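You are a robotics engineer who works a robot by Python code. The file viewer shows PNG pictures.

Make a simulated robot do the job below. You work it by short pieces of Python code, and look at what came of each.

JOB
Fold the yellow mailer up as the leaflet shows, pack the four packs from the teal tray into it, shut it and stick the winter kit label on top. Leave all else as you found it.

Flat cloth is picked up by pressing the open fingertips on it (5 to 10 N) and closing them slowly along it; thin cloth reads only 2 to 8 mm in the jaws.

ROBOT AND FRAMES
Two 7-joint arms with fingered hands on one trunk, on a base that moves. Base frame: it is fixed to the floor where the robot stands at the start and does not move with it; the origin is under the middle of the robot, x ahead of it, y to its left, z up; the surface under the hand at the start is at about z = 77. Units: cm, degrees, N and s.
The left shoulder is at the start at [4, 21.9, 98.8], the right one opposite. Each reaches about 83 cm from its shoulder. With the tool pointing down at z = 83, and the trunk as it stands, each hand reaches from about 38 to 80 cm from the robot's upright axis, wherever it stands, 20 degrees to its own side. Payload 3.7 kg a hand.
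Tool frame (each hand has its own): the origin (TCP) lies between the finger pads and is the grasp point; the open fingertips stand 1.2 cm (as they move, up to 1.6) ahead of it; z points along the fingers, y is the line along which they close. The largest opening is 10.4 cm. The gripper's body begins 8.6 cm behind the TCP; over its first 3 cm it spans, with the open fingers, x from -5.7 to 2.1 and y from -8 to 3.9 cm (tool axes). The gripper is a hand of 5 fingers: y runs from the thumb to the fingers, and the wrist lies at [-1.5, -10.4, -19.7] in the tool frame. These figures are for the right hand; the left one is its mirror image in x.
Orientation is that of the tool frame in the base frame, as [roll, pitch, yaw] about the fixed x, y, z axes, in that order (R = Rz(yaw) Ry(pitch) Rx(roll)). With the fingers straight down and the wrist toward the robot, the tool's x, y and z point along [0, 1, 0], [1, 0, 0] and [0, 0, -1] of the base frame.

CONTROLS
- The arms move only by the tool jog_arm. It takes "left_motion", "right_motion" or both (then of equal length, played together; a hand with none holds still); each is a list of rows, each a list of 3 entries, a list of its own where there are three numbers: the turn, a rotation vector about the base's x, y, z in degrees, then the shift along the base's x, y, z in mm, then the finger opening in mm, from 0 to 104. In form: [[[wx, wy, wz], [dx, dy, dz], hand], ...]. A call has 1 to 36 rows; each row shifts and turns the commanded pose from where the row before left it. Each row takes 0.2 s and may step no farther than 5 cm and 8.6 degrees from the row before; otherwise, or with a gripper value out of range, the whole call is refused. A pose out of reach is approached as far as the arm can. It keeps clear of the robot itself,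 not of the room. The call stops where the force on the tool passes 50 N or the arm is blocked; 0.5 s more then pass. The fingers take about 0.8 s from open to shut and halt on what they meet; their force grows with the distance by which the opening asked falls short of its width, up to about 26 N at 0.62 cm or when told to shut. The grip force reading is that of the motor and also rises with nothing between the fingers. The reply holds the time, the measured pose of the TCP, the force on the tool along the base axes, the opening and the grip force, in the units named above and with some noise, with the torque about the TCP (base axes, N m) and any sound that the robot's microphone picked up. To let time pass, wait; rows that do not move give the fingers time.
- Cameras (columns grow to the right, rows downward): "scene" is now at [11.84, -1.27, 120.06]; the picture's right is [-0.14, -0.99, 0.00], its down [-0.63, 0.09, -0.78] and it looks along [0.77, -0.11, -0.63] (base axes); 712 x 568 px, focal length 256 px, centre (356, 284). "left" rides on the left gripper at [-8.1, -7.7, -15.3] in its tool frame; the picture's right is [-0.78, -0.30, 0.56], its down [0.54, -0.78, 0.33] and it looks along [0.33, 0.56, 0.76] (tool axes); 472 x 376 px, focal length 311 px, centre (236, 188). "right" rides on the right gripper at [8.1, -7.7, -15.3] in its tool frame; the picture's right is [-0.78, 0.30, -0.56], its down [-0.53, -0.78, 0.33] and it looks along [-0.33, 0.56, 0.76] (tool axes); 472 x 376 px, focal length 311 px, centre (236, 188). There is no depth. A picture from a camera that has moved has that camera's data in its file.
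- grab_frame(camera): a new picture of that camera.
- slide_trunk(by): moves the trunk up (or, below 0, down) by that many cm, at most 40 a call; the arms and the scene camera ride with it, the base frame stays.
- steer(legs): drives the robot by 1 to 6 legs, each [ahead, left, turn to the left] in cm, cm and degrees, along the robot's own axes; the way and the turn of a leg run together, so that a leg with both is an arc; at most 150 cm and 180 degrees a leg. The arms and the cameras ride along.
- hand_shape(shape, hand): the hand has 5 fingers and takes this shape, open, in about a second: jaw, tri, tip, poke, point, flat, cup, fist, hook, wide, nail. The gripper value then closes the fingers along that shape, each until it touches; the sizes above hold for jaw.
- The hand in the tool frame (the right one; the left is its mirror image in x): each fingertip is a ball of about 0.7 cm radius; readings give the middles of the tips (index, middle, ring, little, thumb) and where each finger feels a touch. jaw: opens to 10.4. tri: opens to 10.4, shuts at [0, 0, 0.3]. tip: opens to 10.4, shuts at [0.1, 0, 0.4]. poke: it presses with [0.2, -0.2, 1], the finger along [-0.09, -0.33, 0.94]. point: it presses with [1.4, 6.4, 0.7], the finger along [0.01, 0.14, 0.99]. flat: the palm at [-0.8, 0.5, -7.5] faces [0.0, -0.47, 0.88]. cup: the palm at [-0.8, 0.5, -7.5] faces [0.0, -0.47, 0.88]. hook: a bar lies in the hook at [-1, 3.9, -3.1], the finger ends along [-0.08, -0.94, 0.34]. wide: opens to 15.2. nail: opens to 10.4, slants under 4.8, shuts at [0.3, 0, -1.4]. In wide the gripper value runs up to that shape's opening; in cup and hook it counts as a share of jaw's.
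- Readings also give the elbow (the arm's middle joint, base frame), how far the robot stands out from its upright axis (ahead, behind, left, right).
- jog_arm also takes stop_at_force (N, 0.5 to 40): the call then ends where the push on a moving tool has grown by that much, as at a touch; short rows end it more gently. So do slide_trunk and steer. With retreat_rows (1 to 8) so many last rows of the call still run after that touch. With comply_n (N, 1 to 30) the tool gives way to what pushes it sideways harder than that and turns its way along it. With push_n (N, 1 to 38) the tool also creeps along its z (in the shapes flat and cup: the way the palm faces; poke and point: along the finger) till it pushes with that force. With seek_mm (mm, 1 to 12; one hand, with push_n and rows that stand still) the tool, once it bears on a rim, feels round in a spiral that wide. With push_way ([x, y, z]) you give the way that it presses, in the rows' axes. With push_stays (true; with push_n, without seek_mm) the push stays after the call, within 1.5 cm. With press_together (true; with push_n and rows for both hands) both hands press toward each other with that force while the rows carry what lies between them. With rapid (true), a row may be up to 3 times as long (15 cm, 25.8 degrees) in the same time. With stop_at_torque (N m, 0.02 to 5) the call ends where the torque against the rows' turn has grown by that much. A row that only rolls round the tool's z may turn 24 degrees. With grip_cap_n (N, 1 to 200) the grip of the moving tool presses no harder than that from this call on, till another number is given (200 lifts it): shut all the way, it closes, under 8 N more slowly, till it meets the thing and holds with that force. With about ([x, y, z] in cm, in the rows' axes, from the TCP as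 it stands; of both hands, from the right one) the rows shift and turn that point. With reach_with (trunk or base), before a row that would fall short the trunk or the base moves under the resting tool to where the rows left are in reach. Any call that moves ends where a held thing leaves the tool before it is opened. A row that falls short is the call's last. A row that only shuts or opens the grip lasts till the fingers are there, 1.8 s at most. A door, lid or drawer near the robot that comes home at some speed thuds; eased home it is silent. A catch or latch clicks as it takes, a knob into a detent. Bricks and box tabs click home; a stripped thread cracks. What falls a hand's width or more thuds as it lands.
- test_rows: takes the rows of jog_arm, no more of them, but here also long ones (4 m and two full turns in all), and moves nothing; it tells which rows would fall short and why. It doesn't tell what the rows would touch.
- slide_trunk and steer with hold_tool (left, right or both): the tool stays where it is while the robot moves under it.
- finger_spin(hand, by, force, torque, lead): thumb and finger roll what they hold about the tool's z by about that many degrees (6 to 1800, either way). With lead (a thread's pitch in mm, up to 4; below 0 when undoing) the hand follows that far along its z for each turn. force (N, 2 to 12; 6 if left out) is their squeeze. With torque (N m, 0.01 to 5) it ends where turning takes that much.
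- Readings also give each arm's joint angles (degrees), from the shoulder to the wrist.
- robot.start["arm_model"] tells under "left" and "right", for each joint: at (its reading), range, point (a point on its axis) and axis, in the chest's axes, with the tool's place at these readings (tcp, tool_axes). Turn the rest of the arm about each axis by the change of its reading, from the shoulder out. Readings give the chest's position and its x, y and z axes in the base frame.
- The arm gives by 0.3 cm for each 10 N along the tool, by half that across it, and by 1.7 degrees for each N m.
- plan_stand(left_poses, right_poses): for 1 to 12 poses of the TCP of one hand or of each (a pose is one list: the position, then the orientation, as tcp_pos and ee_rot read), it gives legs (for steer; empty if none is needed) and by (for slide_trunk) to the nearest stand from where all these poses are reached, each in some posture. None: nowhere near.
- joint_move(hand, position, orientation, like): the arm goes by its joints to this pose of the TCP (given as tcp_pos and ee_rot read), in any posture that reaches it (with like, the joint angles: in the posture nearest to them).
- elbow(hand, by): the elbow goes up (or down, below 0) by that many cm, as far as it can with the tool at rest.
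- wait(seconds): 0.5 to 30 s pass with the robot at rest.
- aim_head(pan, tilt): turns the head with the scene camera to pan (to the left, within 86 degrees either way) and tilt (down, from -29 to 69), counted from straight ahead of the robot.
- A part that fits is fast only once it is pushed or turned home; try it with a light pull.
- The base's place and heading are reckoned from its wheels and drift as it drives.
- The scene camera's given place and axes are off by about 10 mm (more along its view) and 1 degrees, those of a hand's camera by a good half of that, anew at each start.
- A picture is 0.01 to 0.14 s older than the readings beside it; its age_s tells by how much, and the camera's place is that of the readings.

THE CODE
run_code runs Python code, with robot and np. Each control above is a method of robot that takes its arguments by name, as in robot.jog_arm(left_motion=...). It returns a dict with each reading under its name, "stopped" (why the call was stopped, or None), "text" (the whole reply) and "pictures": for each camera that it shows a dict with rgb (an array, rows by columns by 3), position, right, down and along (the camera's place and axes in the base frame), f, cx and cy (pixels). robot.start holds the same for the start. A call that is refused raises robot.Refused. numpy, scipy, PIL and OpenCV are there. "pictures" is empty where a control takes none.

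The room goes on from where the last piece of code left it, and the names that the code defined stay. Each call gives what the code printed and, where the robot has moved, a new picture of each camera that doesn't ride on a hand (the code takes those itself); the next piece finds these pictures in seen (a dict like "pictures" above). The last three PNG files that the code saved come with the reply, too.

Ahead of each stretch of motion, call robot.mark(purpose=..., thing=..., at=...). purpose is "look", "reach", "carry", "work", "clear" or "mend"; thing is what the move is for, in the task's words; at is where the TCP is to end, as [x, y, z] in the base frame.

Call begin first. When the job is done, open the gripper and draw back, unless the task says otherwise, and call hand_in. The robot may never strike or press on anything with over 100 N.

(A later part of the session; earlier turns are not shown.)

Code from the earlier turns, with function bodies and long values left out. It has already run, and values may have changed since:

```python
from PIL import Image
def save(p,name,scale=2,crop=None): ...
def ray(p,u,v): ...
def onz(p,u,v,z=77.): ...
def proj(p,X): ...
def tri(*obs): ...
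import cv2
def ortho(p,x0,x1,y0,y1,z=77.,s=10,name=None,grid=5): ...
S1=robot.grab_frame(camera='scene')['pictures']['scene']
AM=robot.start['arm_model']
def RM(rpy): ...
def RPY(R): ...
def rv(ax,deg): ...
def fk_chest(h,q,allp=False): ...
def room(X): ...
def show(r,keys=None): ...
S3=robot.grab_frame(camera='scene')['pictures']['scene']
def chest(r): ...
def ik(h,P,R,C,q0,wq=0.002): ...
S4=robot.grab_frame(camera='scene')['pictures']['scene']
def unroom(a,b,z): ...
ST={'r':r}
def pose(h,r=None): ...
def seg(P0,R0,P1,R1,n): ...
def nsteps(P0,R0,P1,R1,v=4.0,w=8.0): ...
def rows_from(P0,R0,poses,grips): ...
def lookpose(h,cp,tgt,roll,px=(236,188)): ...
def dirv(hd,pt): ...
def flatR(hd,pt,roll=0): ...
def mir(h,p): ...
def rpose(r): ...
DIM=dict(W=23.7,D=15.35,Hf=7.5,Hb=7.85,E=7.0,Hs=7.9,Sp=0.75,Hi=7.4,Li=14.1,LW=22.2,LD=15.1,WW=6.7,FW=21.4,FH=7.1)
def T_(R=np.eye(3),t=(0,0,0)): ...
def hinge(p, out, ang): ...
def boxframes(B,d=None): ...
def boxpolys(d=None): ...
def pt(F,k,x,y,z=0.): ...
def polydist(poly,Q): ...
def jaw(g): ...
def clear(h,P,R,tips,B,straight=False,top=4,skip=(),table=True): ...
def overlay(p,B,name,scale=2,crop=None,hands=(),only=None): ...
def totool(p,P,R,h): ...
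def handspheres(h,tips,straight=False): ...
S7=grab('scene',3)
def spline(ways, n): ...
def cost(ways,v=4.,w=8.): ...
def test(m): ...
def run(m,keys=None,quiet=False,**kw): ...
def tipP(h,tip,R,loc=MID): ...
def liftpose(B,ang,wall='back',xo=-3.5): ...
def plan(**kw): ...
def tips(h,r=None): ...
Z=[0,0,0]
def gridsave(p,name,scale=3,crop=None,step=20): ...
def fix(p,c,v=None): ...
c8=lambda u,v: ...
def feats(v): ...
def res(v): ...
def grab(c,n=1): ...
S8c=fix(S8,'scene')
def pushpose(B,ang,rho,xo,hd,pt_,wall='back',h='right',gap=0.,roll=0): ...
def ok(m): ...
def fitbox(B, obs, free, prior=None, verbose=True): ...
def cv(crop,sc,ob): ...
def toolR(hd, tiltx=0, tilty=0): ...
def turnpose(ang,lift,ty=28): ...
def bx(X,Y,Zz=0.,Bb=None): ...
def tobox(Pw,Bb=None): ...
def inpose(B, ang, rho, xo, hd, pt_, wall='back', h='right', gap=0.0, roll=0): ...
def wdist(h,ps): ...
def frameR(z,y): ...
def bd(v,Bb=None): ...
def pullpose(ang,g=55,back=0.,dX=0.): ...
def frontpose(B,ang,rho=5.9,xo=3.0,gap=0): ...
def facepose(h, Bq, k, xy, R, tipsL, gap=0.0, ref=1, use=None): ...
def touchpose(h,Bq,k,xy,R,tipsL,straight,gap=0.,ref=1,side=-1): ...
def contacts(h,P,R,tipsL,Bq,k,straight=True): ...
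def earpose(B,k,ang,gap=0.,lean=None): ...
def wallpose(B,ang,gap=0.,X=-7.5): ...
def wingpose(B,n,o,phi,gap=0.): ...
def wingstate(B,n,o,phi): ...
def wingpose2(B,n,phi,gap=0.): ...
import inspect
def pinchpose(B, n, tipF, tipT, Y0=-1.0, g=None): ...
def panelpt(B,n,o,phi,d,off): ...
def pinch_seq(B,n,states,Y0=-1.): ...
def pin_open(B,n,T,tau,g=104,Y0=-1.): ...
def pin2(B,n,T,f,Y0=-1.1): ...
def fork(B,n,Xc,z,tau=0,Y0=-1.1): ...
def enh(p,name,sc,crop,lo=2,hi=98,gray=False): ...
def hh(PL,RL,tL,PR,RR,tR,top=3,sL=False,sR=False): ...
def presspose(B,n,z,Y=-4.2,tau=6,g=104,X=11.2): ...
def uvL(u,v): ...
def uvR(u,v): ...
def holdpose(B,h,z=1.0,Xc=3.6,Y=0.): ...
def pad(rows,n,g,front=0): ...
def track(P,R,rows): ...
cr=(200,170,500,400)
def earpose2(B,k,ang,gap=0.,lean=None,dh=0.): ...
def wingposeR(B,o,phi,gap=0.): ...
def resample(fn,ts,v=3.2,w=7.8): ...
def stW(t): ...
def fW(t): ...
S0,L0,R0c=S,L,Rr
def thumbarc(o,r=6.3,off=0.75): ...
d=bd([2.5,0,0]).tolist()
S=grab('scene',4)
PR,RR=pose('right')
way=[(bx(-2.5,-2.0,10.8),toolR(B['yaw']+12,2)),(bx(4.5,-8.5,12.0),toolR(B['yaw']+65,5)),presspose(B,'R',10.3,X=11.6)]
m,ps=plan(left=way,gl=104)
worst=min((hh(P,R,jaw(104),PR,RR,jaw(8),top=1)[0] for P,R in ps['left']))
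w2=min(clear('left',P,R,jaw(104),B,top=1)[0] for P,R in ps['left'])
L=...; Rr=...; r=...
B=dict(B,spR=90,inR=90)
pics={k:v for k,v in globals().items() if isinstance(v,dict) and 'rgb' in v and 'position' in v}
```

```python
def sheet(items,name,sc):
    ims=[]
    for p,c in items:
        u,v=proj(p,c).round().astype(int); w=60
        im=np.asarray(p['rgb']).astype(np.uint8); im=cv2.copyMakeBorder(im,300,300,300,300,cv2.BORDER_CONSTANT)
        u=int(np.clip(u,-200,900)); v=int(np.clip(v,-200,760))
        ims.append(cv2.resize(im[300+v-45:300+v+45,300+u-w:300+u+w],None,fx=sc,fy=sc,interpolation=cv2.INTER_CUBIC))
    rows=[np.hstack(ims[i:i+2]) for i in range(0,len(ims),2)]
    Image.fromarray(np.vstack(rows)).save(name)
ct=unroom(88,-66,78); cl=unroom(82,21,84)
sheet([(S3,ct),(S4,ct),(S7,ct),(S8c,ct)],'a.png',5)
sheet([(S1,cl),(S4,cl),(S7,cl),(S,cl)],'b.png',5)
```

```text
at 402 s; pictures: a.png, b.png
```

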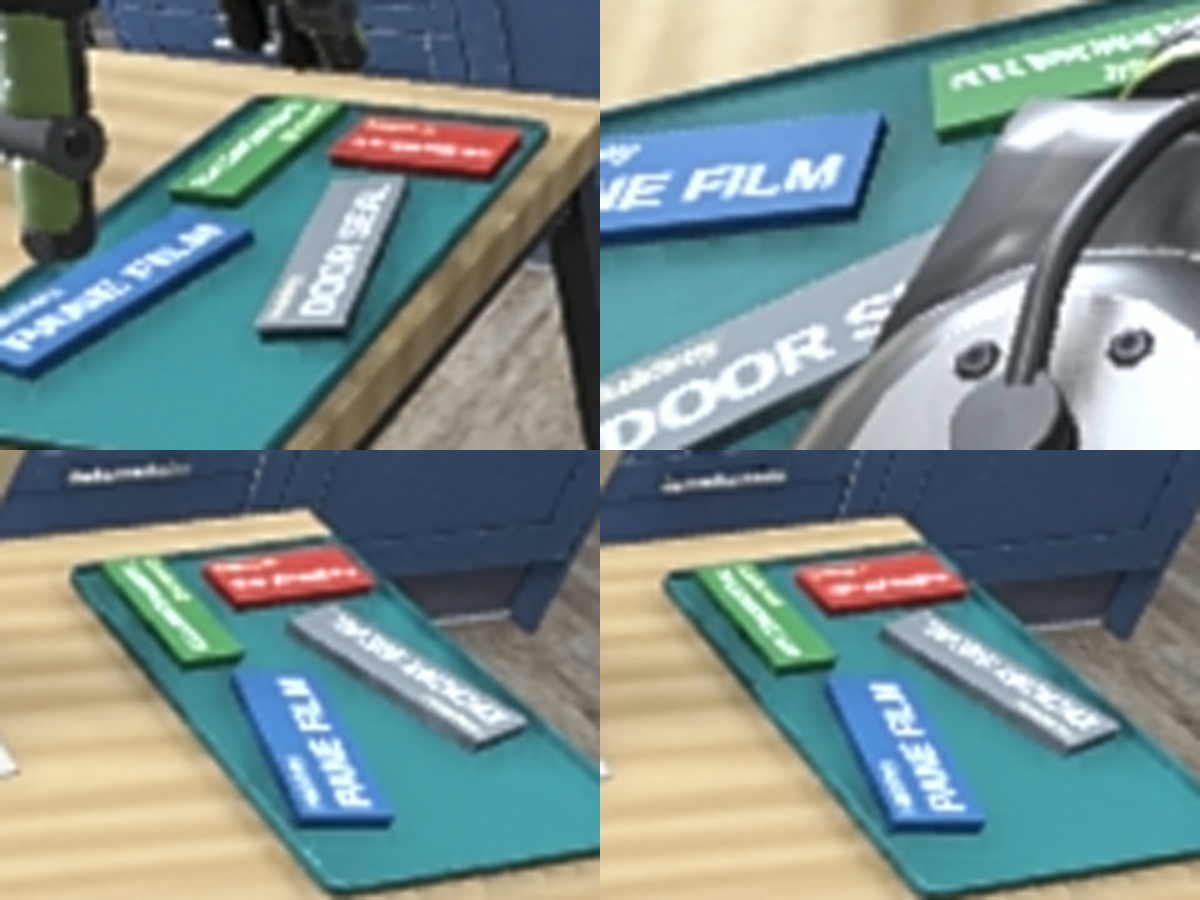

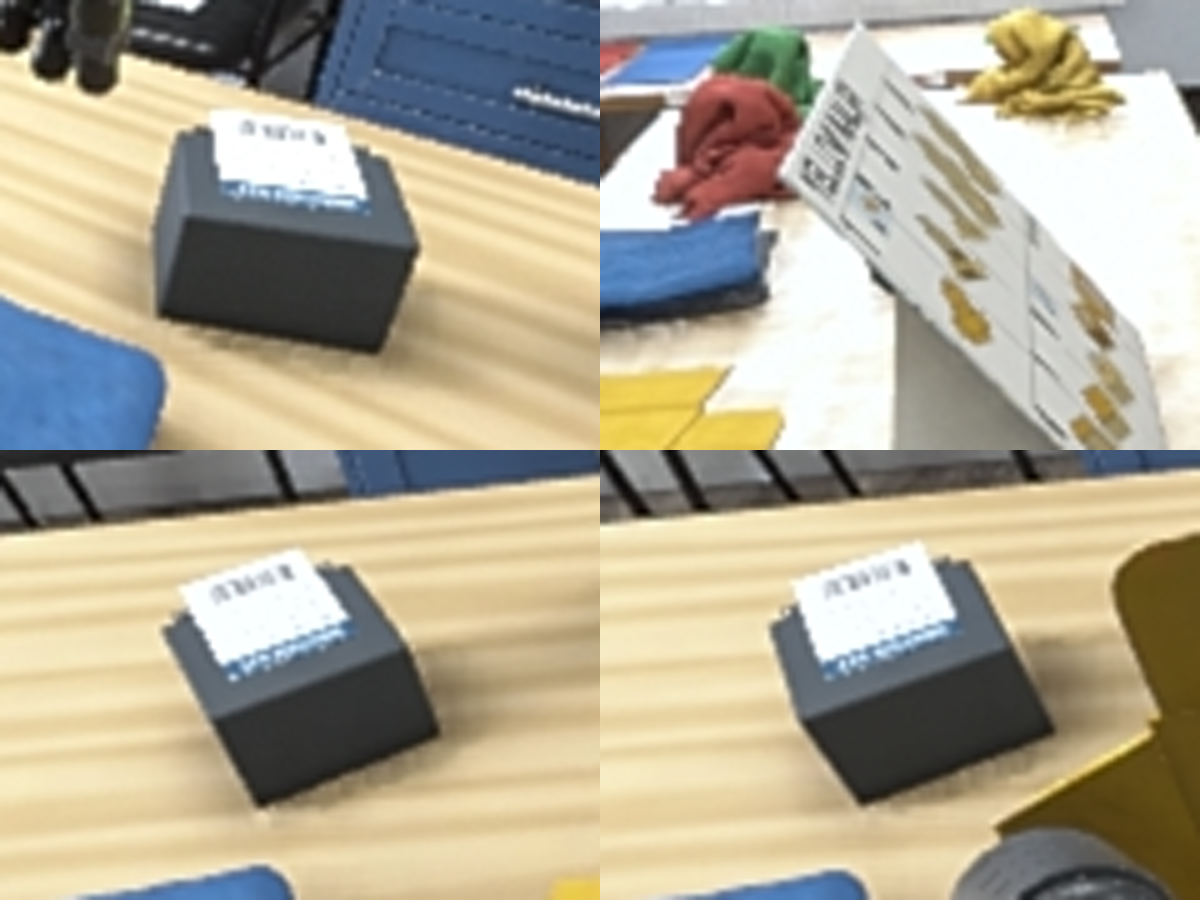

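```python
PK0={'blue':[(953,203),(1021,200),(1063,326),(989,326)],'green':[(862,107),(905,103),(962,187),(918,192)],'red':[(945,108),(1058,96),(1083,127),(965,140)],'grey':[(1007,160),(1043,146),(1190,248),(1143,263)]}
def rect(pts):
    pts=np.array(pts); c=pts.mean(0); e1=(pts[1]-pts[0]+pts[2]-pts[3])/2; e2=(pts[3]-pts[0]+pts[2]-pts[1])/2
    if np.linalg.norm(e1)<np.linalg.norm(e2): e1,e2=e2,e1
    u=e1/np.linalg.norm(e1); return c,np.degrees(np.arctan2(e1[1],e1[0])),np.linalg.norm(e1),abs(u[0]*e2[1]-u[1]*e2[0])
PKr={}
for k,v in PK0.items():
    pts=[room(onz(S,200+u/4,170+w/4,78.75)) for u,w in v]; PKr[k]=rect(pts); print(k,np.round(pts,1).tolist(),[np.round(x,1) for x in PKr[k]])
print([room(onz(S,200+u/4,170+w/4,78.2)).round(1) for u,w in [(838,118),(1008,388),(1050,88)]])
# robot base outline from the hand camera pictures: ray to floor-level guesses
print(robot.start['text'][:1500])
```

```text
blue [[88.1, -59.4], [87.4, -65.7], [70.4, -61.4], [71.5, -55.6]] [array([ 79.4, -60.5]), np.float64(166.4), np.float64(17.3), np.float64(6.1)]
green [[105.9, -57.0], [105.9, -61.6], [90.4, -61.3], [90.4, -57.0]] [array([ 98.1, -59.2]), np.float64(179.4), np.float64(15.5), np.float64(4.4)]
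red [[104.1, -65.2], [104.2, -77.6], [98.1, -77.2], [98.0, -64.8]] [array([101.1, -71.2]), np.float64(-89.7), np.float64(12.4), np.float64(6.1)]
grey [[93.9, -67.3], [95.6, -71.8], [77.9, -76.9], [76.7, -71.8]] [array([ 86. , -71.9]), np.float64(-164.5), np.float64(18.1), np.float64(5.0)]
[array([105.2, -54.3]), array([ 65.1, -54.5]), array([106.8, -78.2])]
time: 0.0
left_tcp_pos: [39.86, 28.28, 103.64]
left_ee_rot: [-179.9, 0.1, 90.0]
left_ft_force: [-0.8, -0.4, -0.8]
left_moment: [0.03, 0.0, -0.03]
left_gripper_width: 10.38
left_finger_force: 0.0
left_shape: jaw
left_fingertips: [[-0.59, 5.85, 0.28], [1.14, 5.94, 0.37], [2.76, 5.93, 0.03], [4.29, 5.7, -1.88], [0.01, -5.93, 0.17]]
left_joint angles: [96.5, 58.5, -42.3, 115.0, 84.0, -115.2, 48.6]
left_elbow: [21.62, 48.3, 102.4]
right_tcp_pos: [59.3, -15.63, 104.26]
right_ee_rot: [-179.8, 0.0, 90.1]
right_ft_force: [0.9, -0.3, 0.4]
right_moment: [0.05, -0.01, 0.01]
right_gripper_width: 10.38
right_finger_force: 0.1
right_shape: jaw
right_fingertips: [[0.55, 5.73, 0.31], [-1.13, 5.88, 0.35], [-2.74, 5.91, -0.01], [-4.3, 5.7, -1.87], [-0.01, -5.91, 0.24]]
right_joint angles: [99.1, 23.2, -52.4, 72.4, 56.9, -104.2, 36.4]
right_elbow: [33.19, -33.09, 104.84]
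trunk travel left (down, up): [-22.5, 24.6]
robot x, y, heading: [0.09, 0.25, -0.1]
stands out: [67.0, 42.8, 56.2, 40.8]
chest position: [0.19, 0.19, 98.85]
chest axes: [[1.0, 0.0, -0.0016], [0.0, 1.0, -0.0008], [0.0016, 0.0008, 1.0]]
head pan, tilt: [-8.0, 39.1]
at 402 s; pictures: none, as the robot has not moved
```

```python
Sn=grab('scene',3)
gridsave(Sn,'a.png',6,(260,440,450,568)); gridsave(L0,'b.png',6,(400,60,472,270)); gridsave(R0c,'c.png',6,(0,90,80,250))
for z in (10,15,20,25,30):
    pts=[onz(Sn,u,v,z) for u,v in [(355,461),(400,468),(422,487),(432,515),(300,478),(280,505)]]
    print(z,[ (round(float(np.linalg.norm(p[:2]-[5.61,-13.53])),1),round(float(np.degrees(np.arctan2(p[1]+13.53,p[0]-5.61))-6.8))) for p in pts])
```

```text
10 [(27.4, -7), (29.9, -43), (30.7, -61), (28.5, -77), (31.3, 35), (31.8, 53)]
15 [(26.7, -8), (29.1, -43), (29.7, -61), (27.5, -76), (30.4, 35), (30.7, 53)]
20 [(26.1, -8), (28.3, -42), (28.8, -60), (26.6, -75), (29.5, 34), (29.6, 52)]
25 [(25.4, -8), (27.4, -42), (27.8, -59), (25.6, -74), (28.5, 33), (28.6, 51)]
30 [(24.8, -8), (26.6, -41), (26.9, -58), (24.7, -73), (27.6, 33), (27.5, 50)]
at 404 s; pictures: a.png, b.png, c.png
```

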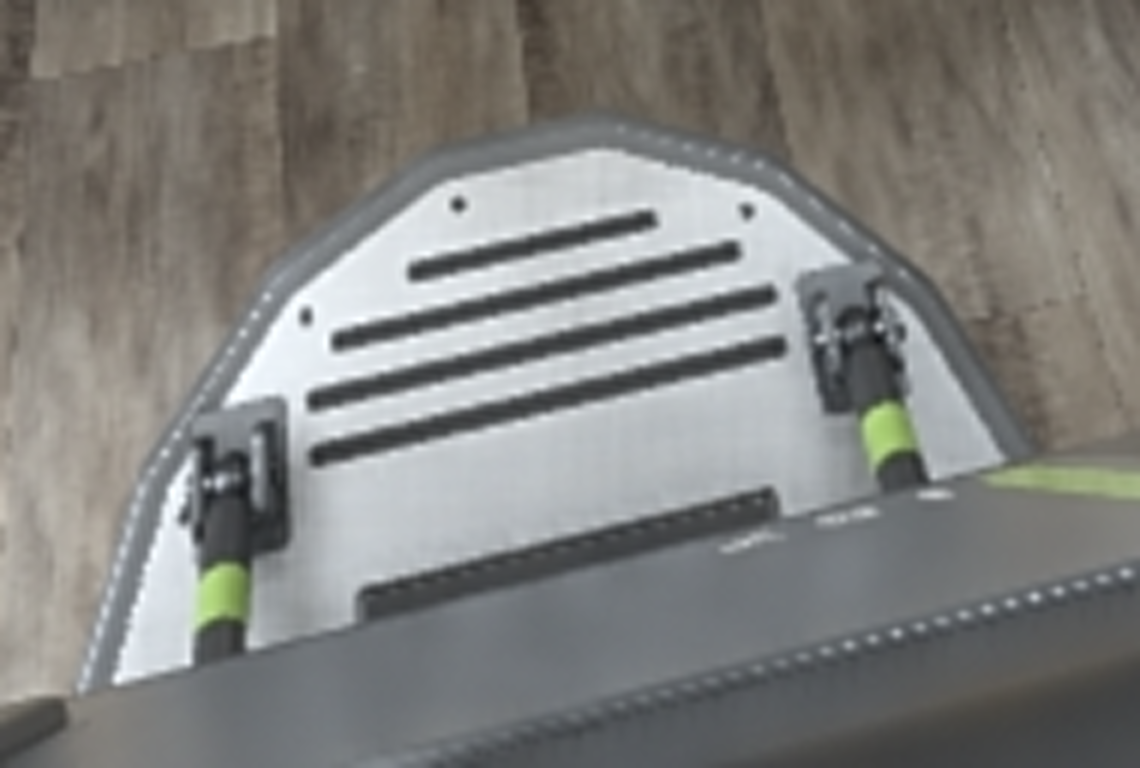

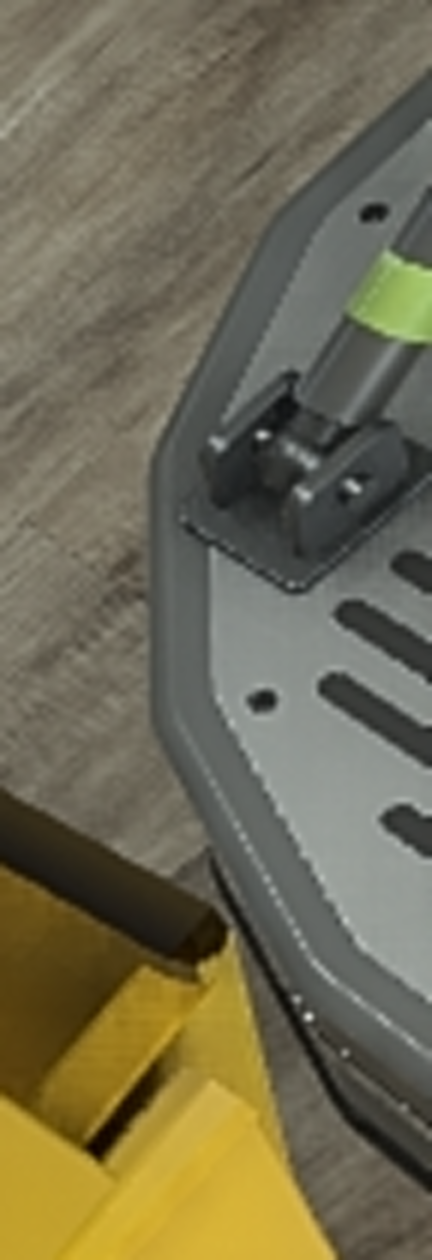

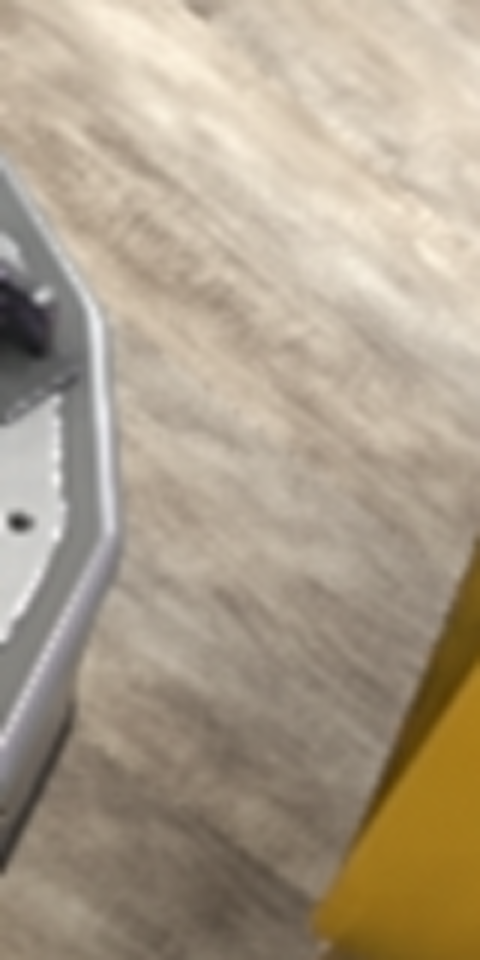

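```python
def standC(a,b,hd,z): return unroom(a,b,z),rv([0,0,1],hd+7)
def margin(h,q): rg=np.array(AM[h]['range']); return np.minimum(q-rg[:,0],rg[:,1]-q)
def best_ik(h,P,R,C,seeds):
    out=[]
    for q0 in seeds:
        q,e,ea=ik(h,P,R,C,np.array(q0,float),0.004); out.append((e+ea*0.3>0.3,-min(margin(h,q).min(),15),e,ea,q))
    out.sort(key=lambda x:(x[0],x[1],x[2])); return out[0][2:]
seeds=[[90,25,-55,60,60,-100,30],[50,30,-45,85,80,-80,-55],[65,0,-88,110,20,-110,90]]
grasp={'blue':((79.4,-60.5),76.4,0),'grey':((86,-71.9),105.5,0),'green':((97,-59.2),89.4,8),'red':((101.1,-71.2),0,0)}
def graspR(hd,tilt): return toolR(hd+7,0,-tilt)
print(graspR(90,10)[:,2])
for (a,b,hd,z) in [(14.5,-58,55,102),(14.5,-58,55,108),(14.5,-55,45,102),(15.5,-58,65,104)]:
    C=standC(a,b,hd,z); s=''
    for k,((pa,pb),h_,t) in grasp.items():
        e,ea,q=best_ik('right',unroom(pa,pb,78.5),graspR(h_,t),C,seeds[:2]); s+=f' {k}:{e:.1f}/{ea:.0f} el{q[3]:.0f} j6 {q[5]:.0f}'
    print((a,b,hd,z),s)
    for (ba,bb) in [(56,-15),(56,-22)]:
        s=''
        for yh in (5,15,25,35,45):
            e,ea,q=best_ik('right',unroom(ba,bb,79),toolR(yh+7),C,seeds); e2,ea2,q2=best_ik('right',unroom(ba,bb,89),toolR(yh+7),C,[q]); s+=f' | {yh}: {e:.1f}/{ea:.0f} {q.round().astype(int).tolist()} {e2:.1f}/{ea2:.0f}'
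        print('   ',(ba,bb),s)
```

```text
[ 0.17  0.02 -0.98]
(14.5, -58, 55, 102)  blue:0.0/0 el96 j6 -53 grey:0.0/0 el48 j6 -87 green:0.0/0 el16 j6 -82 red:0.0/0 el53 j6 -51
    (56, -15)  | 5: 0.0/0 [72, 10, -67, 73, 29, -110, 96] 0.0/0 | 15: 0.0/0 [72, 13, -68, 79, 31, -106, 90] 0.0/0 | 25: 0.0/0 [72, 17, -69, 83, 33, -100, 83] 0.0/0 | 35: 0.0/0 [72, 20, -69, 86, 35, -94, 75] 0.0/0 | 45: 0.0/0 [72, 24, -70, 88, 38, -88, 67] 0.0/0
    (56, -22)  | 5: 0.0/0 [74, 23, -75, 94, 40, -114, 107] 0.0/0 | 15: 0.0/0 [67, 24, -66, 98, 32, -113, 94] 0.0/0 | 25: 0.0/0 [68, 28, -68, 102, 34, -106, 87] 0.0/0 | 35: 0.0/0 [68, 31, -68, 104, 37, -99, 80] 0.0/0 | 45: 0.0/0 [69, 35, -69, 106, 39, -92, 71] 0.0/0
(14.5, -58, 55, 108)  blue:0.0/0 el93 j6 -94 grey:0.0/0 el44 j6 -81 green:0.3/1 el9 j6 -76 red:0.0/0 el50 j6 -42
    (56, -15)  | 5: 0.0/0 [67, 10, -71, 71, 27, -104, 99] 0.0/0 | 15: 0.0/0 [67, 13, -72, 76, 28, -99, 93] 0.0/0 | 25: 0.0/0 [67, 17, -73, 80, 30, -94, 86] 0.0/0 | 35: 0.0/0 [67, 20, -74, 84, 32, -88, 78] 0.0/0 | 45: 0.0/0 [67, 24, -74, 86, 34, -81, 70] 0.0/0
    (56, -22)  | 5: 0.0/0 [62, 21, -69, 92, 27, -112, 103] 0.0/0 | 15: 0.0/0 [63, 24, -71, 96, 29, -106, 97] 0.0/0 | 25: 0.0/0 [63, 28, -72, 99, 30, -100, 90] 0.0/0 | 35: 0.0/0 [64, 32, -74, 102, 32, -92, 83] 0.0/0 | 45: 0.0/0 [65, 35, -75, 103, 34, -85, 75] 0.0/0
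(14.5, -55, 45, 102)  blue:0.0/0 el90 j6 -92 grey:0.0/0 el36 j6 -102 green:0.8/3 el8 j6 -79 red:0.0/0 el43 j6 -61
    (56, -15)  | 5: 0.0/0 [73, 1, -70, 70, 29, -108, 94] 0.0/0 | 15: 0.0/0 [73, 5, -71, 76, 30, -103, 87] 0.0/0 | 25: 0.0/0 [72, 8, -71, 80, 32, -98, 80] 0.0/0 | 35: 0.0/0 [72, 11, -71, 83, 35, -92, 72] 0.0/0 | 45: 0.0/0 [69, 13, -67, 85, 35, -88, 61] 0.0/0
    (56, -22)  | 5: 0.0/0 [71, 13, -72, 92, 35, -114, 101] 0.0/0 | 15: 0.0/0 [68, 16, -69, 96, 31, -111, 91] 0.0/0 | 25: 0.0/0 [69, 19, -70, 99, 34, -104, 84] 0.0/0 | 35: 0.0/0 [69, 23, -71, 101, 36, -97, 76] 0.0/0 | 45: 0.0/0 [70, 26, -71, 103, 39, -90, 68] 0.0/0
(15.5, -58, 65, 104)  blue:0.0/0 el100 j6 -63 grey:0.0/0 el53 j6 -98 green:0.0/0 el37 j6 -68 red:0.0/0 el61 j6 -77
    (56, -15)  | 5: 0.0/0 [68, 24, -67, 86, 32, -114, 104] 0.0/0 | 15: 0.0/0 [67, 27, -66, 90, 31, -110, 96] 0.0/0 | 25: 0.0/0 [67, 30, -68, 94, 33, -104, 90] 0.0/0 | 35: 0.0/0 [67, 34, -69, 97, 35, -97, 82] 0.0/0 | 45: 0.0/0 [68, 37, -69, 99, 37, -90, 74] 0.0/0
    (56, -22)  | 5: 0.0/0 [74, 36, -79, 104, 45, -114, 118] 0.0/0 | 15: 0.0/0 [64, 37, -67, 108, 35, -114, 103] 0.0/0 | 25: 0.0/0 [63, 40, -67, 111, 35, -108, 95] 0.0/0 | 35: 0.0/0 [64, 44, -68, 114, 37, -101, 88] 0.0/0 | 45: 0.0/0 [65, 48, -70, 115, 39, -92, 80] 0.0/0
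at 404 s; pictures: none, as the robot has not moved
```

```python
def rob(x,y,z,r=None):
    X,Y,H=(r or ST['r'])['robot x, y, heading']; return np.array([X,Y,0])+rv([0,0,1],H)@np.array([x,y,z])
H=ST['r']['robot x, y, heading'][2]
PL,RL=pose('left'); PR,RR=pose('right')
parkL=(rob(38,27,101),toolR(H-40,12))
way=[(PL+bd([-3,-1.5,3]),RL),(rob(36,8,98),toolR(H-15,10)),parkL]
mL,pL=plan(left=way,gl=104,v=4.2); n=len(mL['left_motion'])
d=(unroom(6.0,0,0))*10
rowsR=[[Z,Z,0]]+[[Z,(d*f).tolist(),0] for f in (0.12,0.22,0.26,0.25,0.15)]
m={'left_motion':mL['left_motion'],'right_motion':pad(rowsR,n,0)}
print(n,wdist('left',pL['left']),min(clear('left',P,R,jaw(104),B,top=1)[0] for P,R in pL['left']),ok(m))
if ok(m):
    robot.mark(purpose='carry',thing='mailer: fully onto the table',at=(PR+d/10).round(1).tolist())
    r=run(m,['right_tcp','right_ft','right_grip','right_touch','left_tcp'],grip_cap_n=200)
    Bt=dict(B,x=B['x']+d[0]/10+0.1,y=B['y']+d[1]/10-0.35)
    S=grab('scene',3); Rr=grab('right',2); overlay(S,Bt,'s.png',4,cr); overlay(Rr,Bt,'r.png',2)
```

```text
NOT IN REACH left hand would fall short: row 6, 7, 8, 9, 10, 11 (row 6: joint 4 at its end (1 is at the shoulder); short by 2.7 cm and 3.0 degrees; another posture of the arm reaches the last pose; with reach_with the robot looks for a place from which the rows are in reach)
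left fingertips at the last pose, as now bent (base frame): [[44.7, 14.2, 101.7], [45.8, 15.5, 101.7], [46.6, 17.0, 102.0], [46.8, 18.5, 
11 [38. 34. 30. 26. 23. 21. 20. 21. 23. 25. 29.] (4.5, 'inR', 'idxtip') False
NOT IN REACH left hand would fall short: row 6, 7, 8, 9, 10, 11 (row 6: joint 4 at its end (1 is at the shoulder); short by 2.7 cm and 3.0 degrees; another posture of the arm reaches the last pose; with reach_with the robot looks for a place from which the rows are in reach)
left fingertips at the last pose, as now bent (base frame): [[44.7, 14.2, 101.7], [45.8, 15.5, 101.7], [46.6, 17.0, 102.0], [46.8, 18.5,
at 406 s; pictures: scene
```

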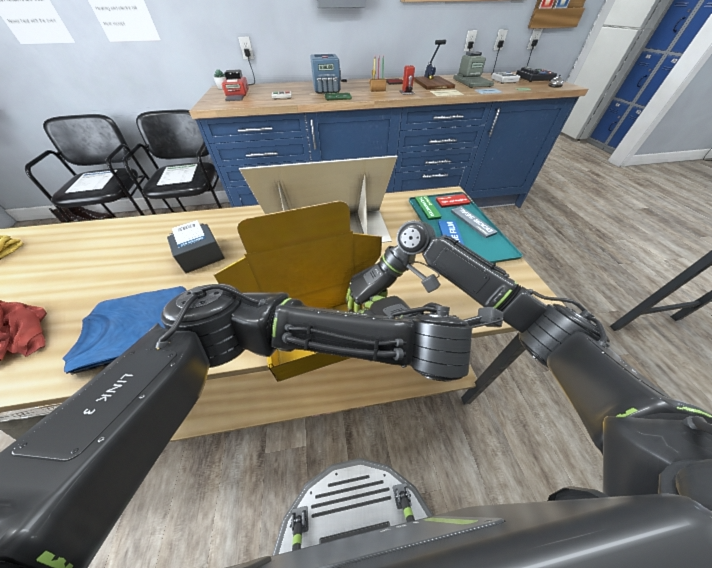

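```python
parkL=(rob(42,24,97),toolR(H-55,20))
way=[(PL+bd([-3,-0.5,2.5]),RL),(rob(41,6,93),toolR(H-22,10)),parkL]
mL,pL=plan(left=way,gl=104,v=4.2); n=len(mL['left_motion'])
m={'left_motion':mL['left_motion'],'right_motion':pad(rowsR,n,0)}
good=ok(m); print(n,wdist('left',pL['left']),min(clear('left',P,R,jaw(104),B,top=1)[0] for P,R in pL['left']),good)
if good:
    robot.mark(purpose='carry',thing='mailer: fully onto the table',at=(PR+d/10).round(1).tolist())
    r=run(m,['right_tcp','right_ft','right_grip','right_touch','left_tcp'],grip_cap_n=200)
    Bt=dict(B,x=B['x']+d[0]/10+0.1,y=B['y']+d[1]/10-0.35)
    S=grab('scene',3); Rr=grab('right',2); overlay(S,Bt,'s.png',4,cr); overlay(Rr,Bt,'r.png',2)
```

```text
10 [38. 34. 31. 28. 27. 26. 26. 28. 31. 34.] (1.3, 'wL', 'littip') True
time: 410.8 | left_tcp_pos: [44.64, 15.3, 96.68] | right_tcp_pos: [59.63, -17.98, 80.47] | right_ft_force: [-0.8, -0.1, -0.1] | right_gripper_width: 0.51 | right_touch: [[0.27, 0.4, 0.26], [-1.04, 0.47, 0.36], [-2.79, 0.34, -0.14], [-4.19, 0.3, -1.34], [-0.08, -0.38, 0.26]] | left joints allow a turn about the tool's z of: [170.0, -10.0] | right joints allow a turn about the tool's z of: [170.0, -50.0] | robot x, y, heading: [5.61, -13.53, 6.8] | chest position: [5.88, -13.55, 113.6] | stops so far: 1, the hardest at 53 N
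at 412 s; pictures: scene, s.png, r.png
```

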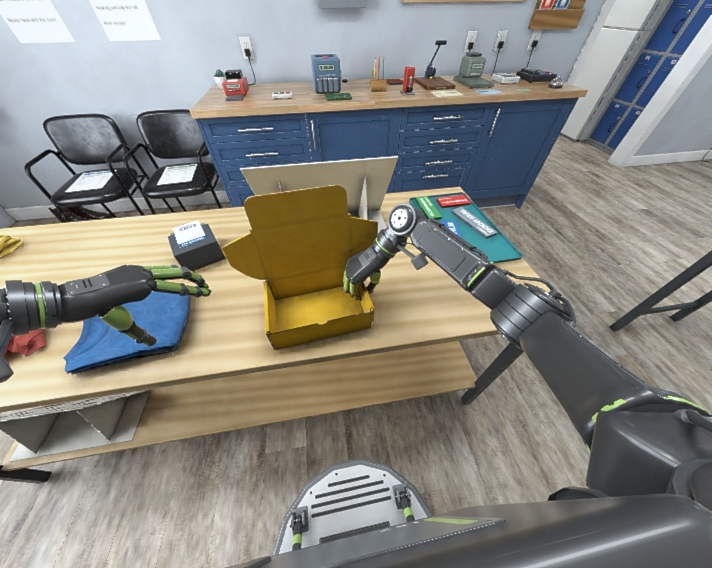

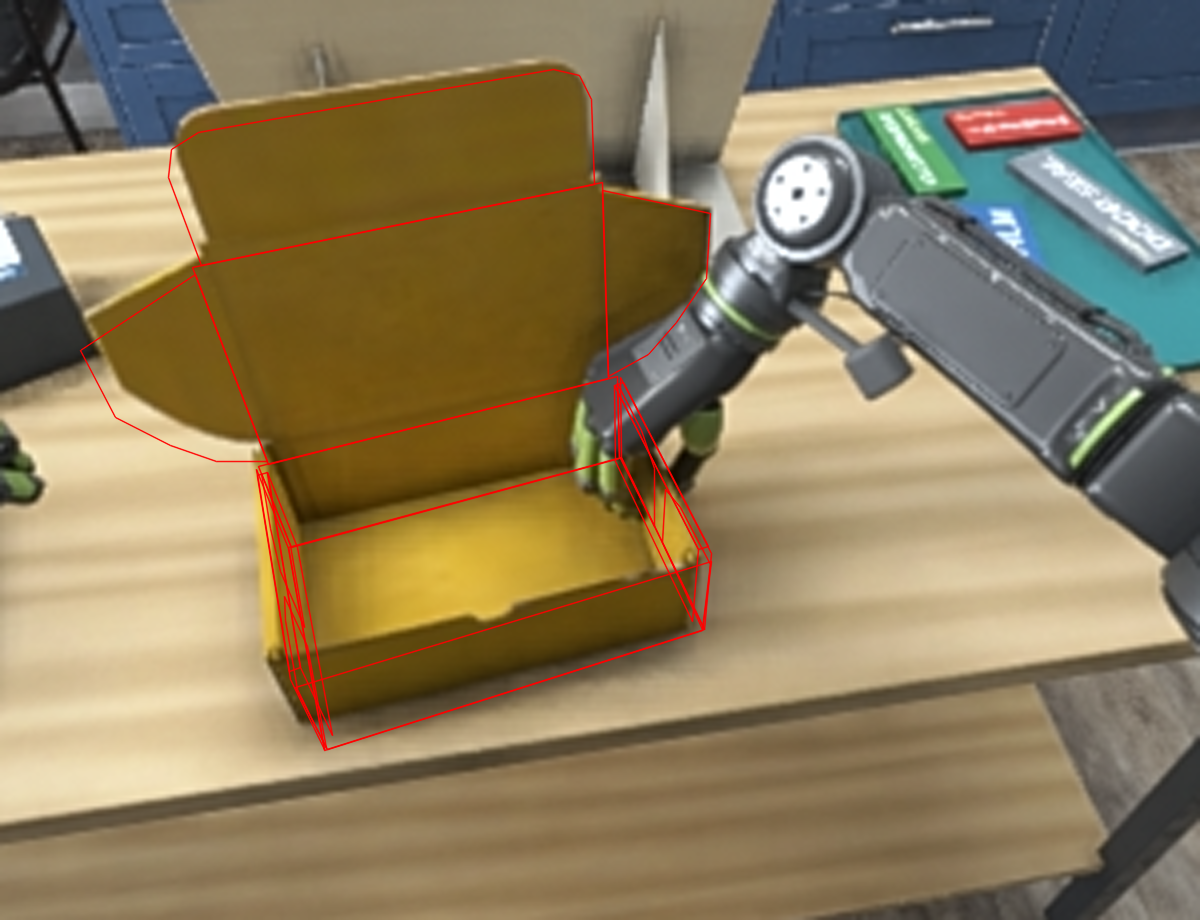

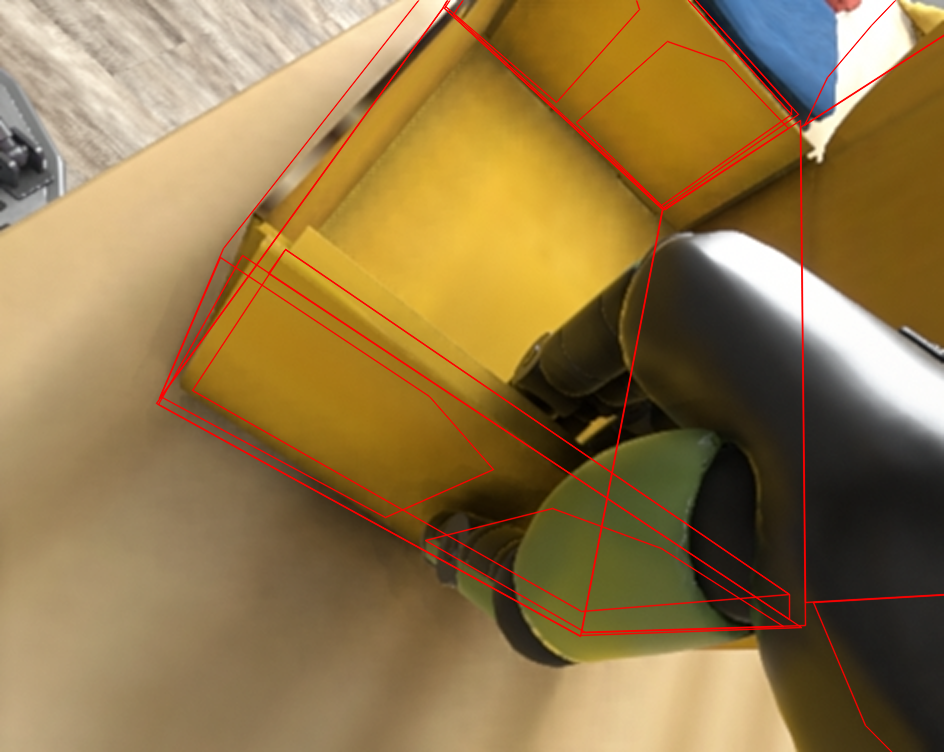

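```python
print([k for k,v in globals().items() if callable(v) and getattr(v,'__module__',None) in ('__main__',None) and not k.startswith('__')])
B=Bt
PR,RR=pose('right')
drv=(rob(36,-49,101),toolR(H+21))
way=[(PR+[0,0,6.5],RR),(PR+bd([4,-4,11]),toolR(B['yaw']+172)),drv]
m,ps=plan(right=way,gr=[30,30,45,70,85,85,85,85],v=4.4)
m['right_motion']=[[Z,Z,30]]+m['right_motion']
good=ok(m); print(wdist('right',ps['right']),[clear('right',P,R,jaw(g[2]),B,top=1)[0] for (P,R),g in zip(ps['right'][:5],m['right_motion'][1:])])
if good:
    robot.mark(purpose='clear',thing='mailer',at=drv[0].round(1).tolist())
    r=run(m,['right_tcp','right_ft','right_elbow'])
    S=grab('scene',4); Rr=grab('right',2); overlay(S,B,'s.png',4,cr); gridsave(Rr,'r.png',2)
```

```text
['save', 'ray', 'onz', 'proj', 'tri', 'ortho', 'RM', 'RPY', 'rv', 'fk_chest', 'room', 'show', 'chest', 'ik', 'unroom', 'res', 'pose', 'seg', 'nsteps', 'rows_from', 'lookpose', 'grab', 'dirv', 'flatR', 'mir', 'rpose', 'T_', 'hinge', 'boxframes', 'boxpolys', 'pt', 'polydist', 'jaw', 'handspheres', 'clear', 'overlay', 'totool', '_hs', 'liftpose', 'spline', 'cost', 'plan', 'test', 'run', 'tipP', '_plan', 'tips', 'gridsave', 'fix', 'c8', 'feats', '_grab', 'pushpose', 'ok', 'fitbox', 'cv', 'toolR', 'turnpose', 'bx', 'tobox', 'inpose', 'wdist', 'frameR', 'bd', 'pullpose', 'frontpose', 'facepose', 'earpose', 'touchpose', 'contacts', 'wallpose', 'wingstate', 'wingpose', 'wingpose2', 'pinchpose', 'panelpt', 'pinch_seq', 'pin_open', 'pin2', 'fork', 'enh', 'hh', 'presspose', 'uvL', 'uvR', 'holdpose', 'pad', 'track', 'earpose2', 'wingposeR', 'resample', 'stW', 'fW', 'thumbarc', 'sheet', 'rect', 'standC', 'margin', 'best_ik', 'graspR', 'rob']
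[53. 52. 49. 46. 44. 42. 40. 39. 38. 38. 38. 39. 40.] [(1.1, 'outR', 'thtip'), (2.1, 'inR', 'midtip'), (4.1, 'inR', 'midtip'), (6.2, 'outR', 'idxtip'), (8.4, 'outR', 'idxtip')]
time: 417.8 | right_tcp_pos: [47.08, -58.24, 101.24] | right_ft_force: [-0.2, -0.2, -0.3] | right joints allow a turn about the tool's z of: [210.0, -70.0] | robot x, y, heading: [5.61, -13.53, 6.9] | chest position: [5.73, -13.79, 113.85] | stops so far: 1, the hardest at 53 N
at 419 s; pictures: scene, s.png, r.png
```

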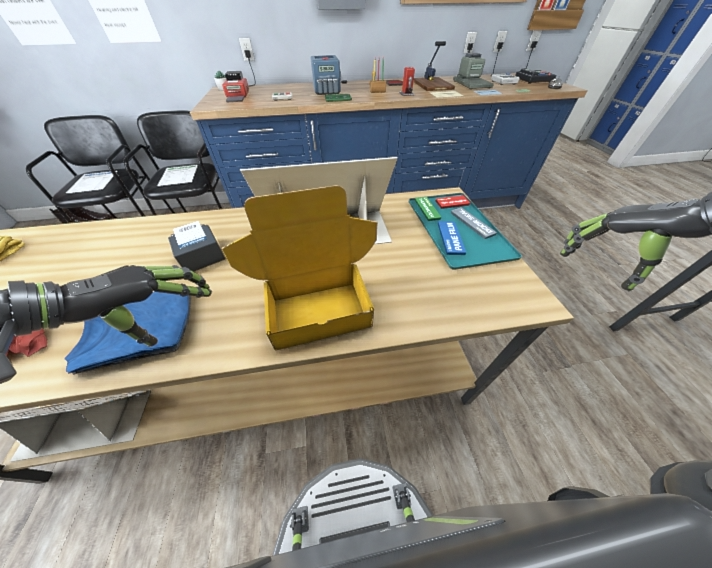

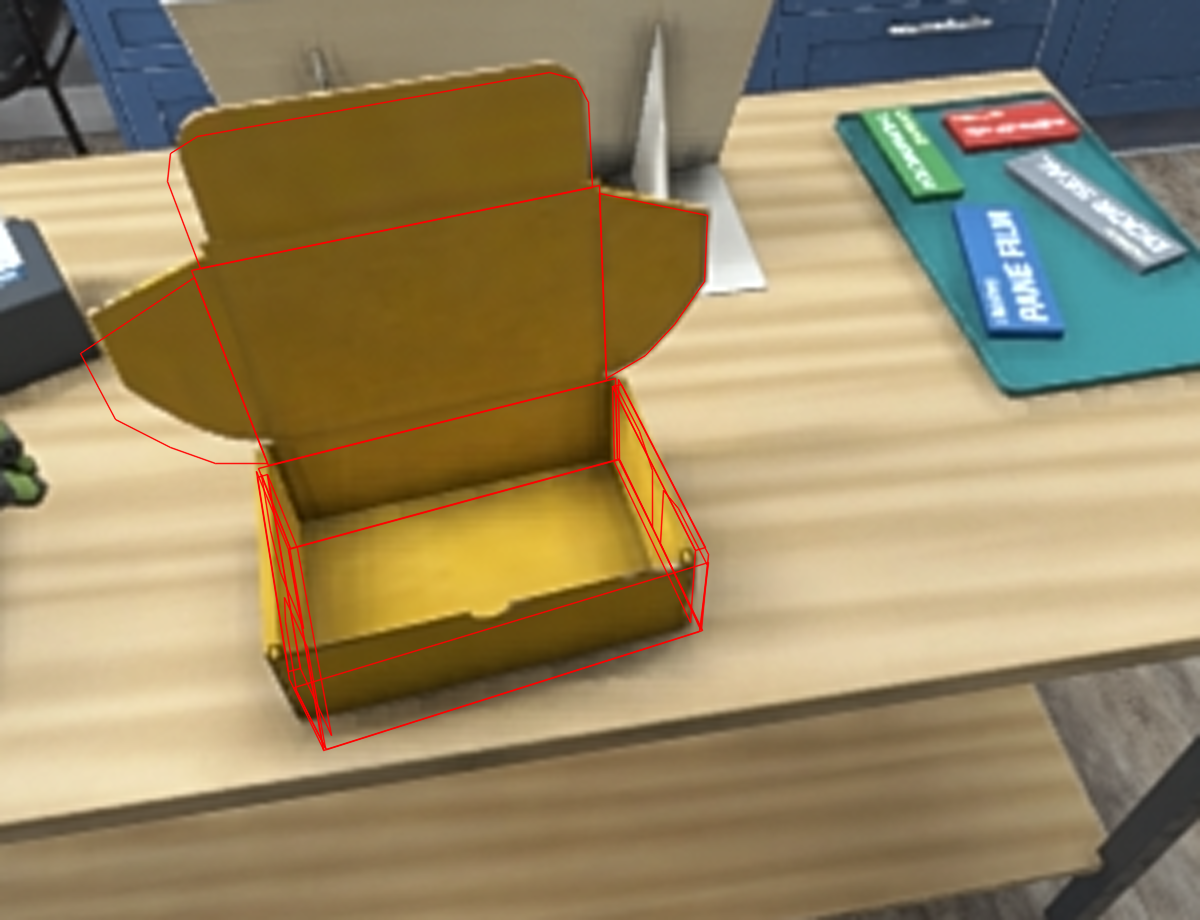

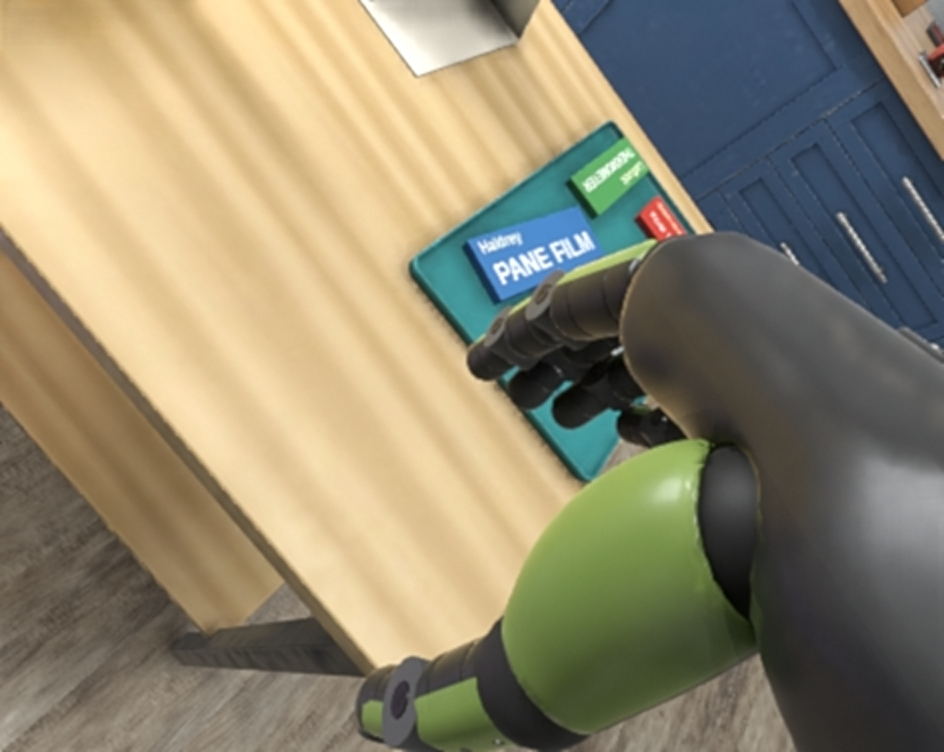

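```python
obs=[(S,cv(cr,4,{('base',-11.95,-7.8):(303,718),('base',11.95,-7.8):(688,624),('wL',11.3,6.8):(88,313),('wR',-11.3,6.8):(709,208),('front',11.8,7.7):(268,661),('front',-11.8,7.7):(696,566),('lid',-11.2,14.9):(201,245),('lid',11.2,14.9):(600,180)}))]
B=fitbox(B,obs,['x','y','yaw','back','lid','front']); print(room(bx(0,0)),ST['r']['stands out'])
Sbefore=S; Rbefore=Rr
def leg_to(a,b,hd):
    X,Y,H=ST['r']['robot x, y, heading']; d=rv([0,0,1],-H)@(unroom(a,b,0)-[X,Y,0]); th=hd+7-H
    k=1 if abs(th)<1e-3 else np.sin(np.radians(th/2))/np.radians(th/2)
    v=rv([0,0,1],-th/2)@d/k; return [float(v[0]),float(v[1]),float(th)]
lg=leg_to(14.0,-58,56); print(lg)
robot.mark(purpose='reach',thing='packs in the teal tray',at=unroom(76,-57,92).round(1).tolist())
r=robot.steer(legs=[lg]); ST['r']=r; show(r,['right_tcp'])
if not r['stopped']:
    r=robot.slide_trunk(by=-9); ST['r']=r; show(r,['right_tcp','right_joint'])
S=grab('scene',4); Rr=grab('right',3); overlay(S,B,'s.png',3,(200,140,712,420)); gridsave(Rr,'r.png',2)
```

```text
{'x': 57.54, 'y': -6.34, 'yaw': -77.88, 'back': 76.13, 'lid': 17.98, 'front': 83.61} res [0.2 0.1 0.6 0.3 0.8 0.3 0.2 0.6 1.3 0.3 0.8 0.1 0.6 0.4 0.2 0.2]
[ 56.34 -13.31] [49.1, 36.0, 59.9, 59.4]
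[-12.14442406907956, -45.28005557140492, 56.1]
time: 422.3 | right_tcp_pos: [81.83, -49.65, 101.08] | robot x, y, heading: [21.73, -55.97, 59.6] | chest position: [21.48, -55.77, 113.75] | stops so far: 1, the hardest at 53 N
time: 424.0 | right_tcp_pos: [81.88, -49.74, 92.2] | right_joint angles: [42.4, 113.6, -46.3, 106.4, 123.4, -50.0, -29.3] | robot x, y, heading: [21.74, -55.98, 59.6] | chest position: [21.42, -55.93, 105.16] | stops so far: 1, the hardest at 53 N
at 425 s; pictures: scene, s.png, r.png
```

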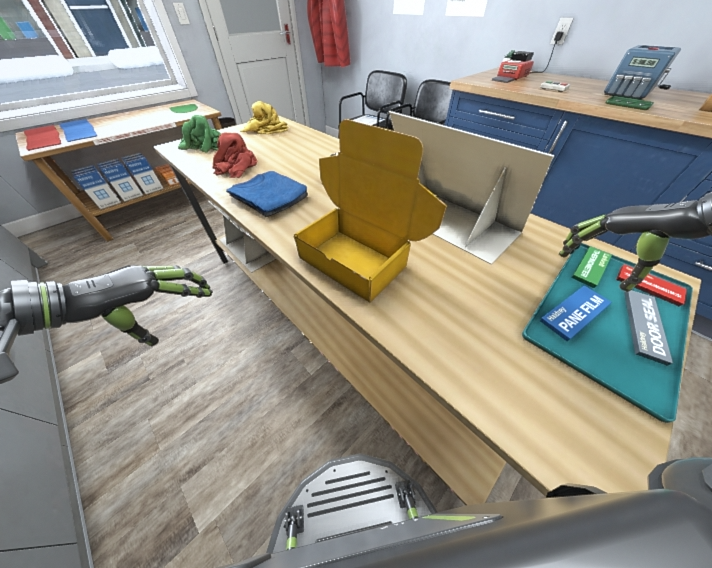

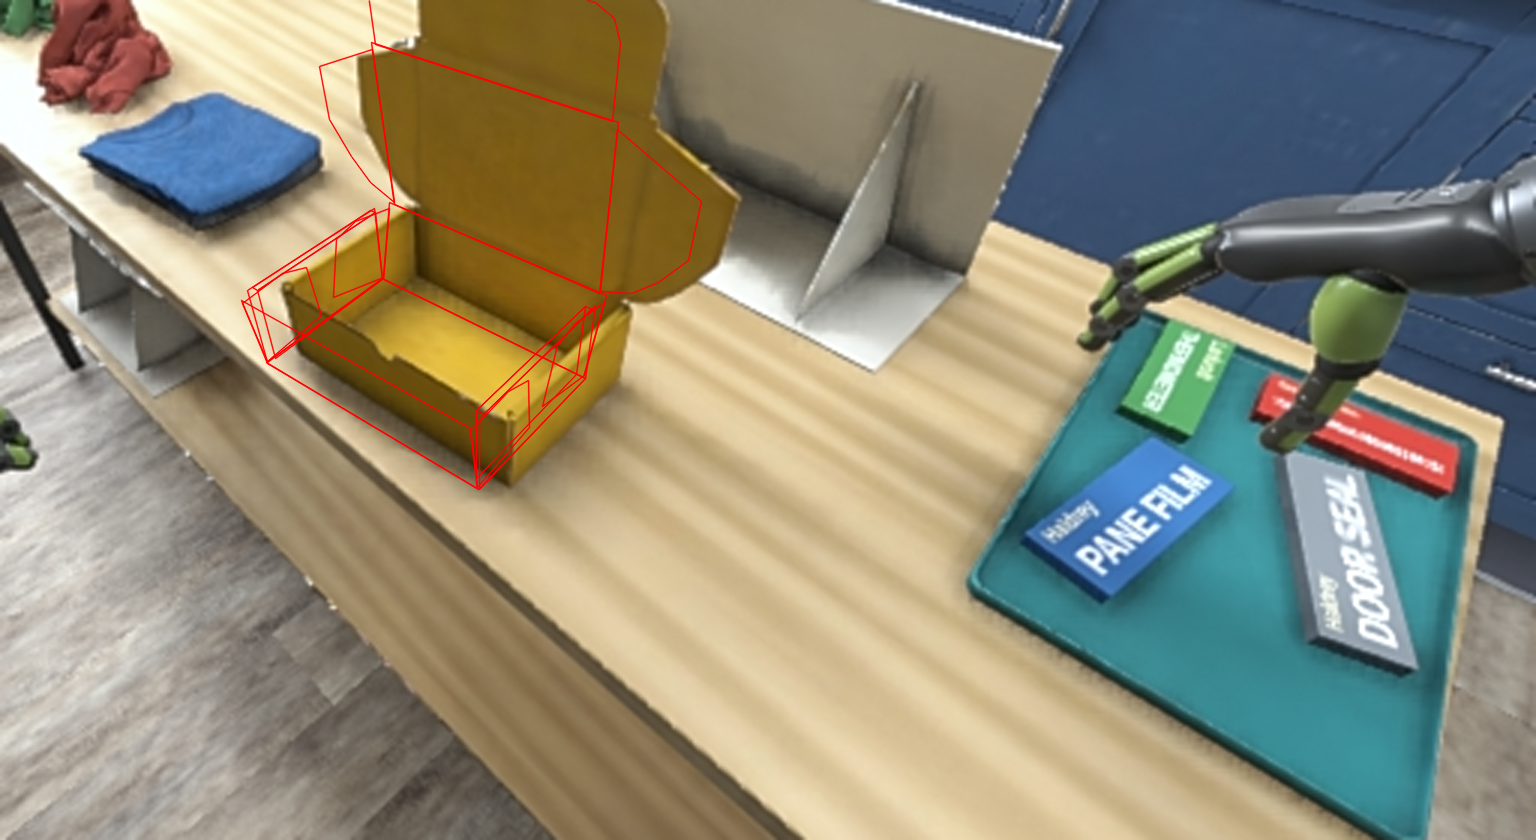

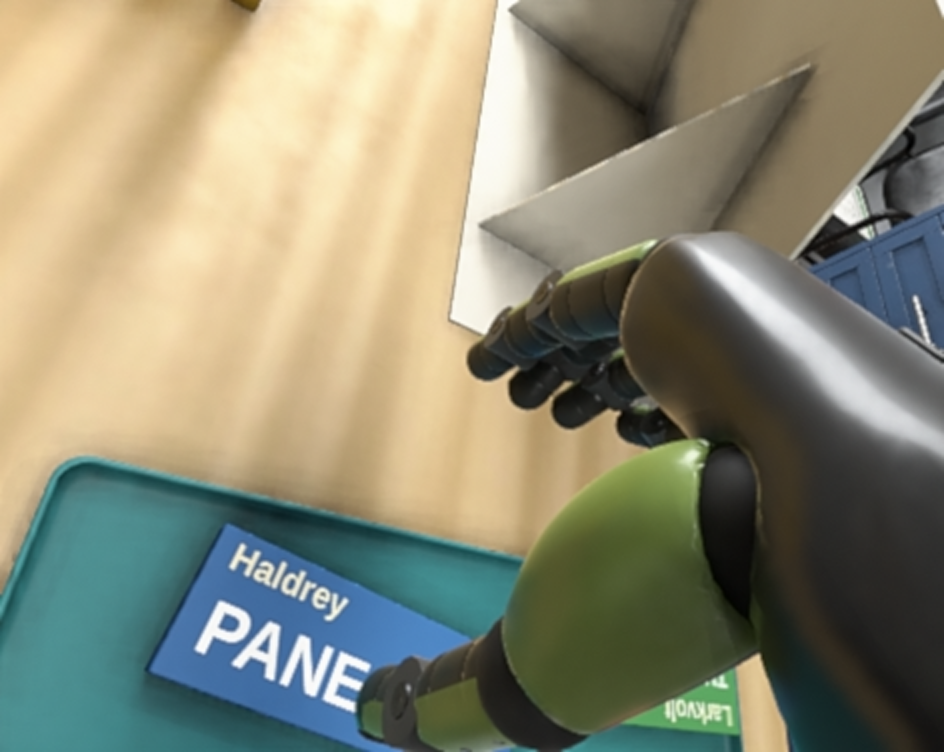

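```python
print(B, DIM)
S=grab('scene',4)
Rr=grab('right',4)
gridsave(S,'s.png',3,(200,140,712,420))
gridsave(Rr,'r.png',2,None)
```

```text
{'x': 57.54, 'y': -6.34, 'z': 77.25, 'yaw': -77.88, 'tx': 0, 'ty': 0, 'back': 76.13, 'lid': 17.98, 'front': 83.61, 'efR': 90, 'ebL': 90, 'efL': 90, 'outL': 90, 'spL': 90, 'inL': 90, 'ebR': 90, 'outR': 90, 'spR': 90, 'inR': 90} {'W': 23.9, 'D': 15.6, 'Hf': 7.7, 'Hb': 8.0, 'E': 7.05, 'Hs': 8.05, 'Sp': 0.62, 'Hi': 7.6, 'Li': 14.5, 'LW': 22.4, 'LD': 14.9, 'WW': 6.8, 'FW': 21.5, 'FH': 7.1}
at 428 s; pictures: s.png, r.png
```

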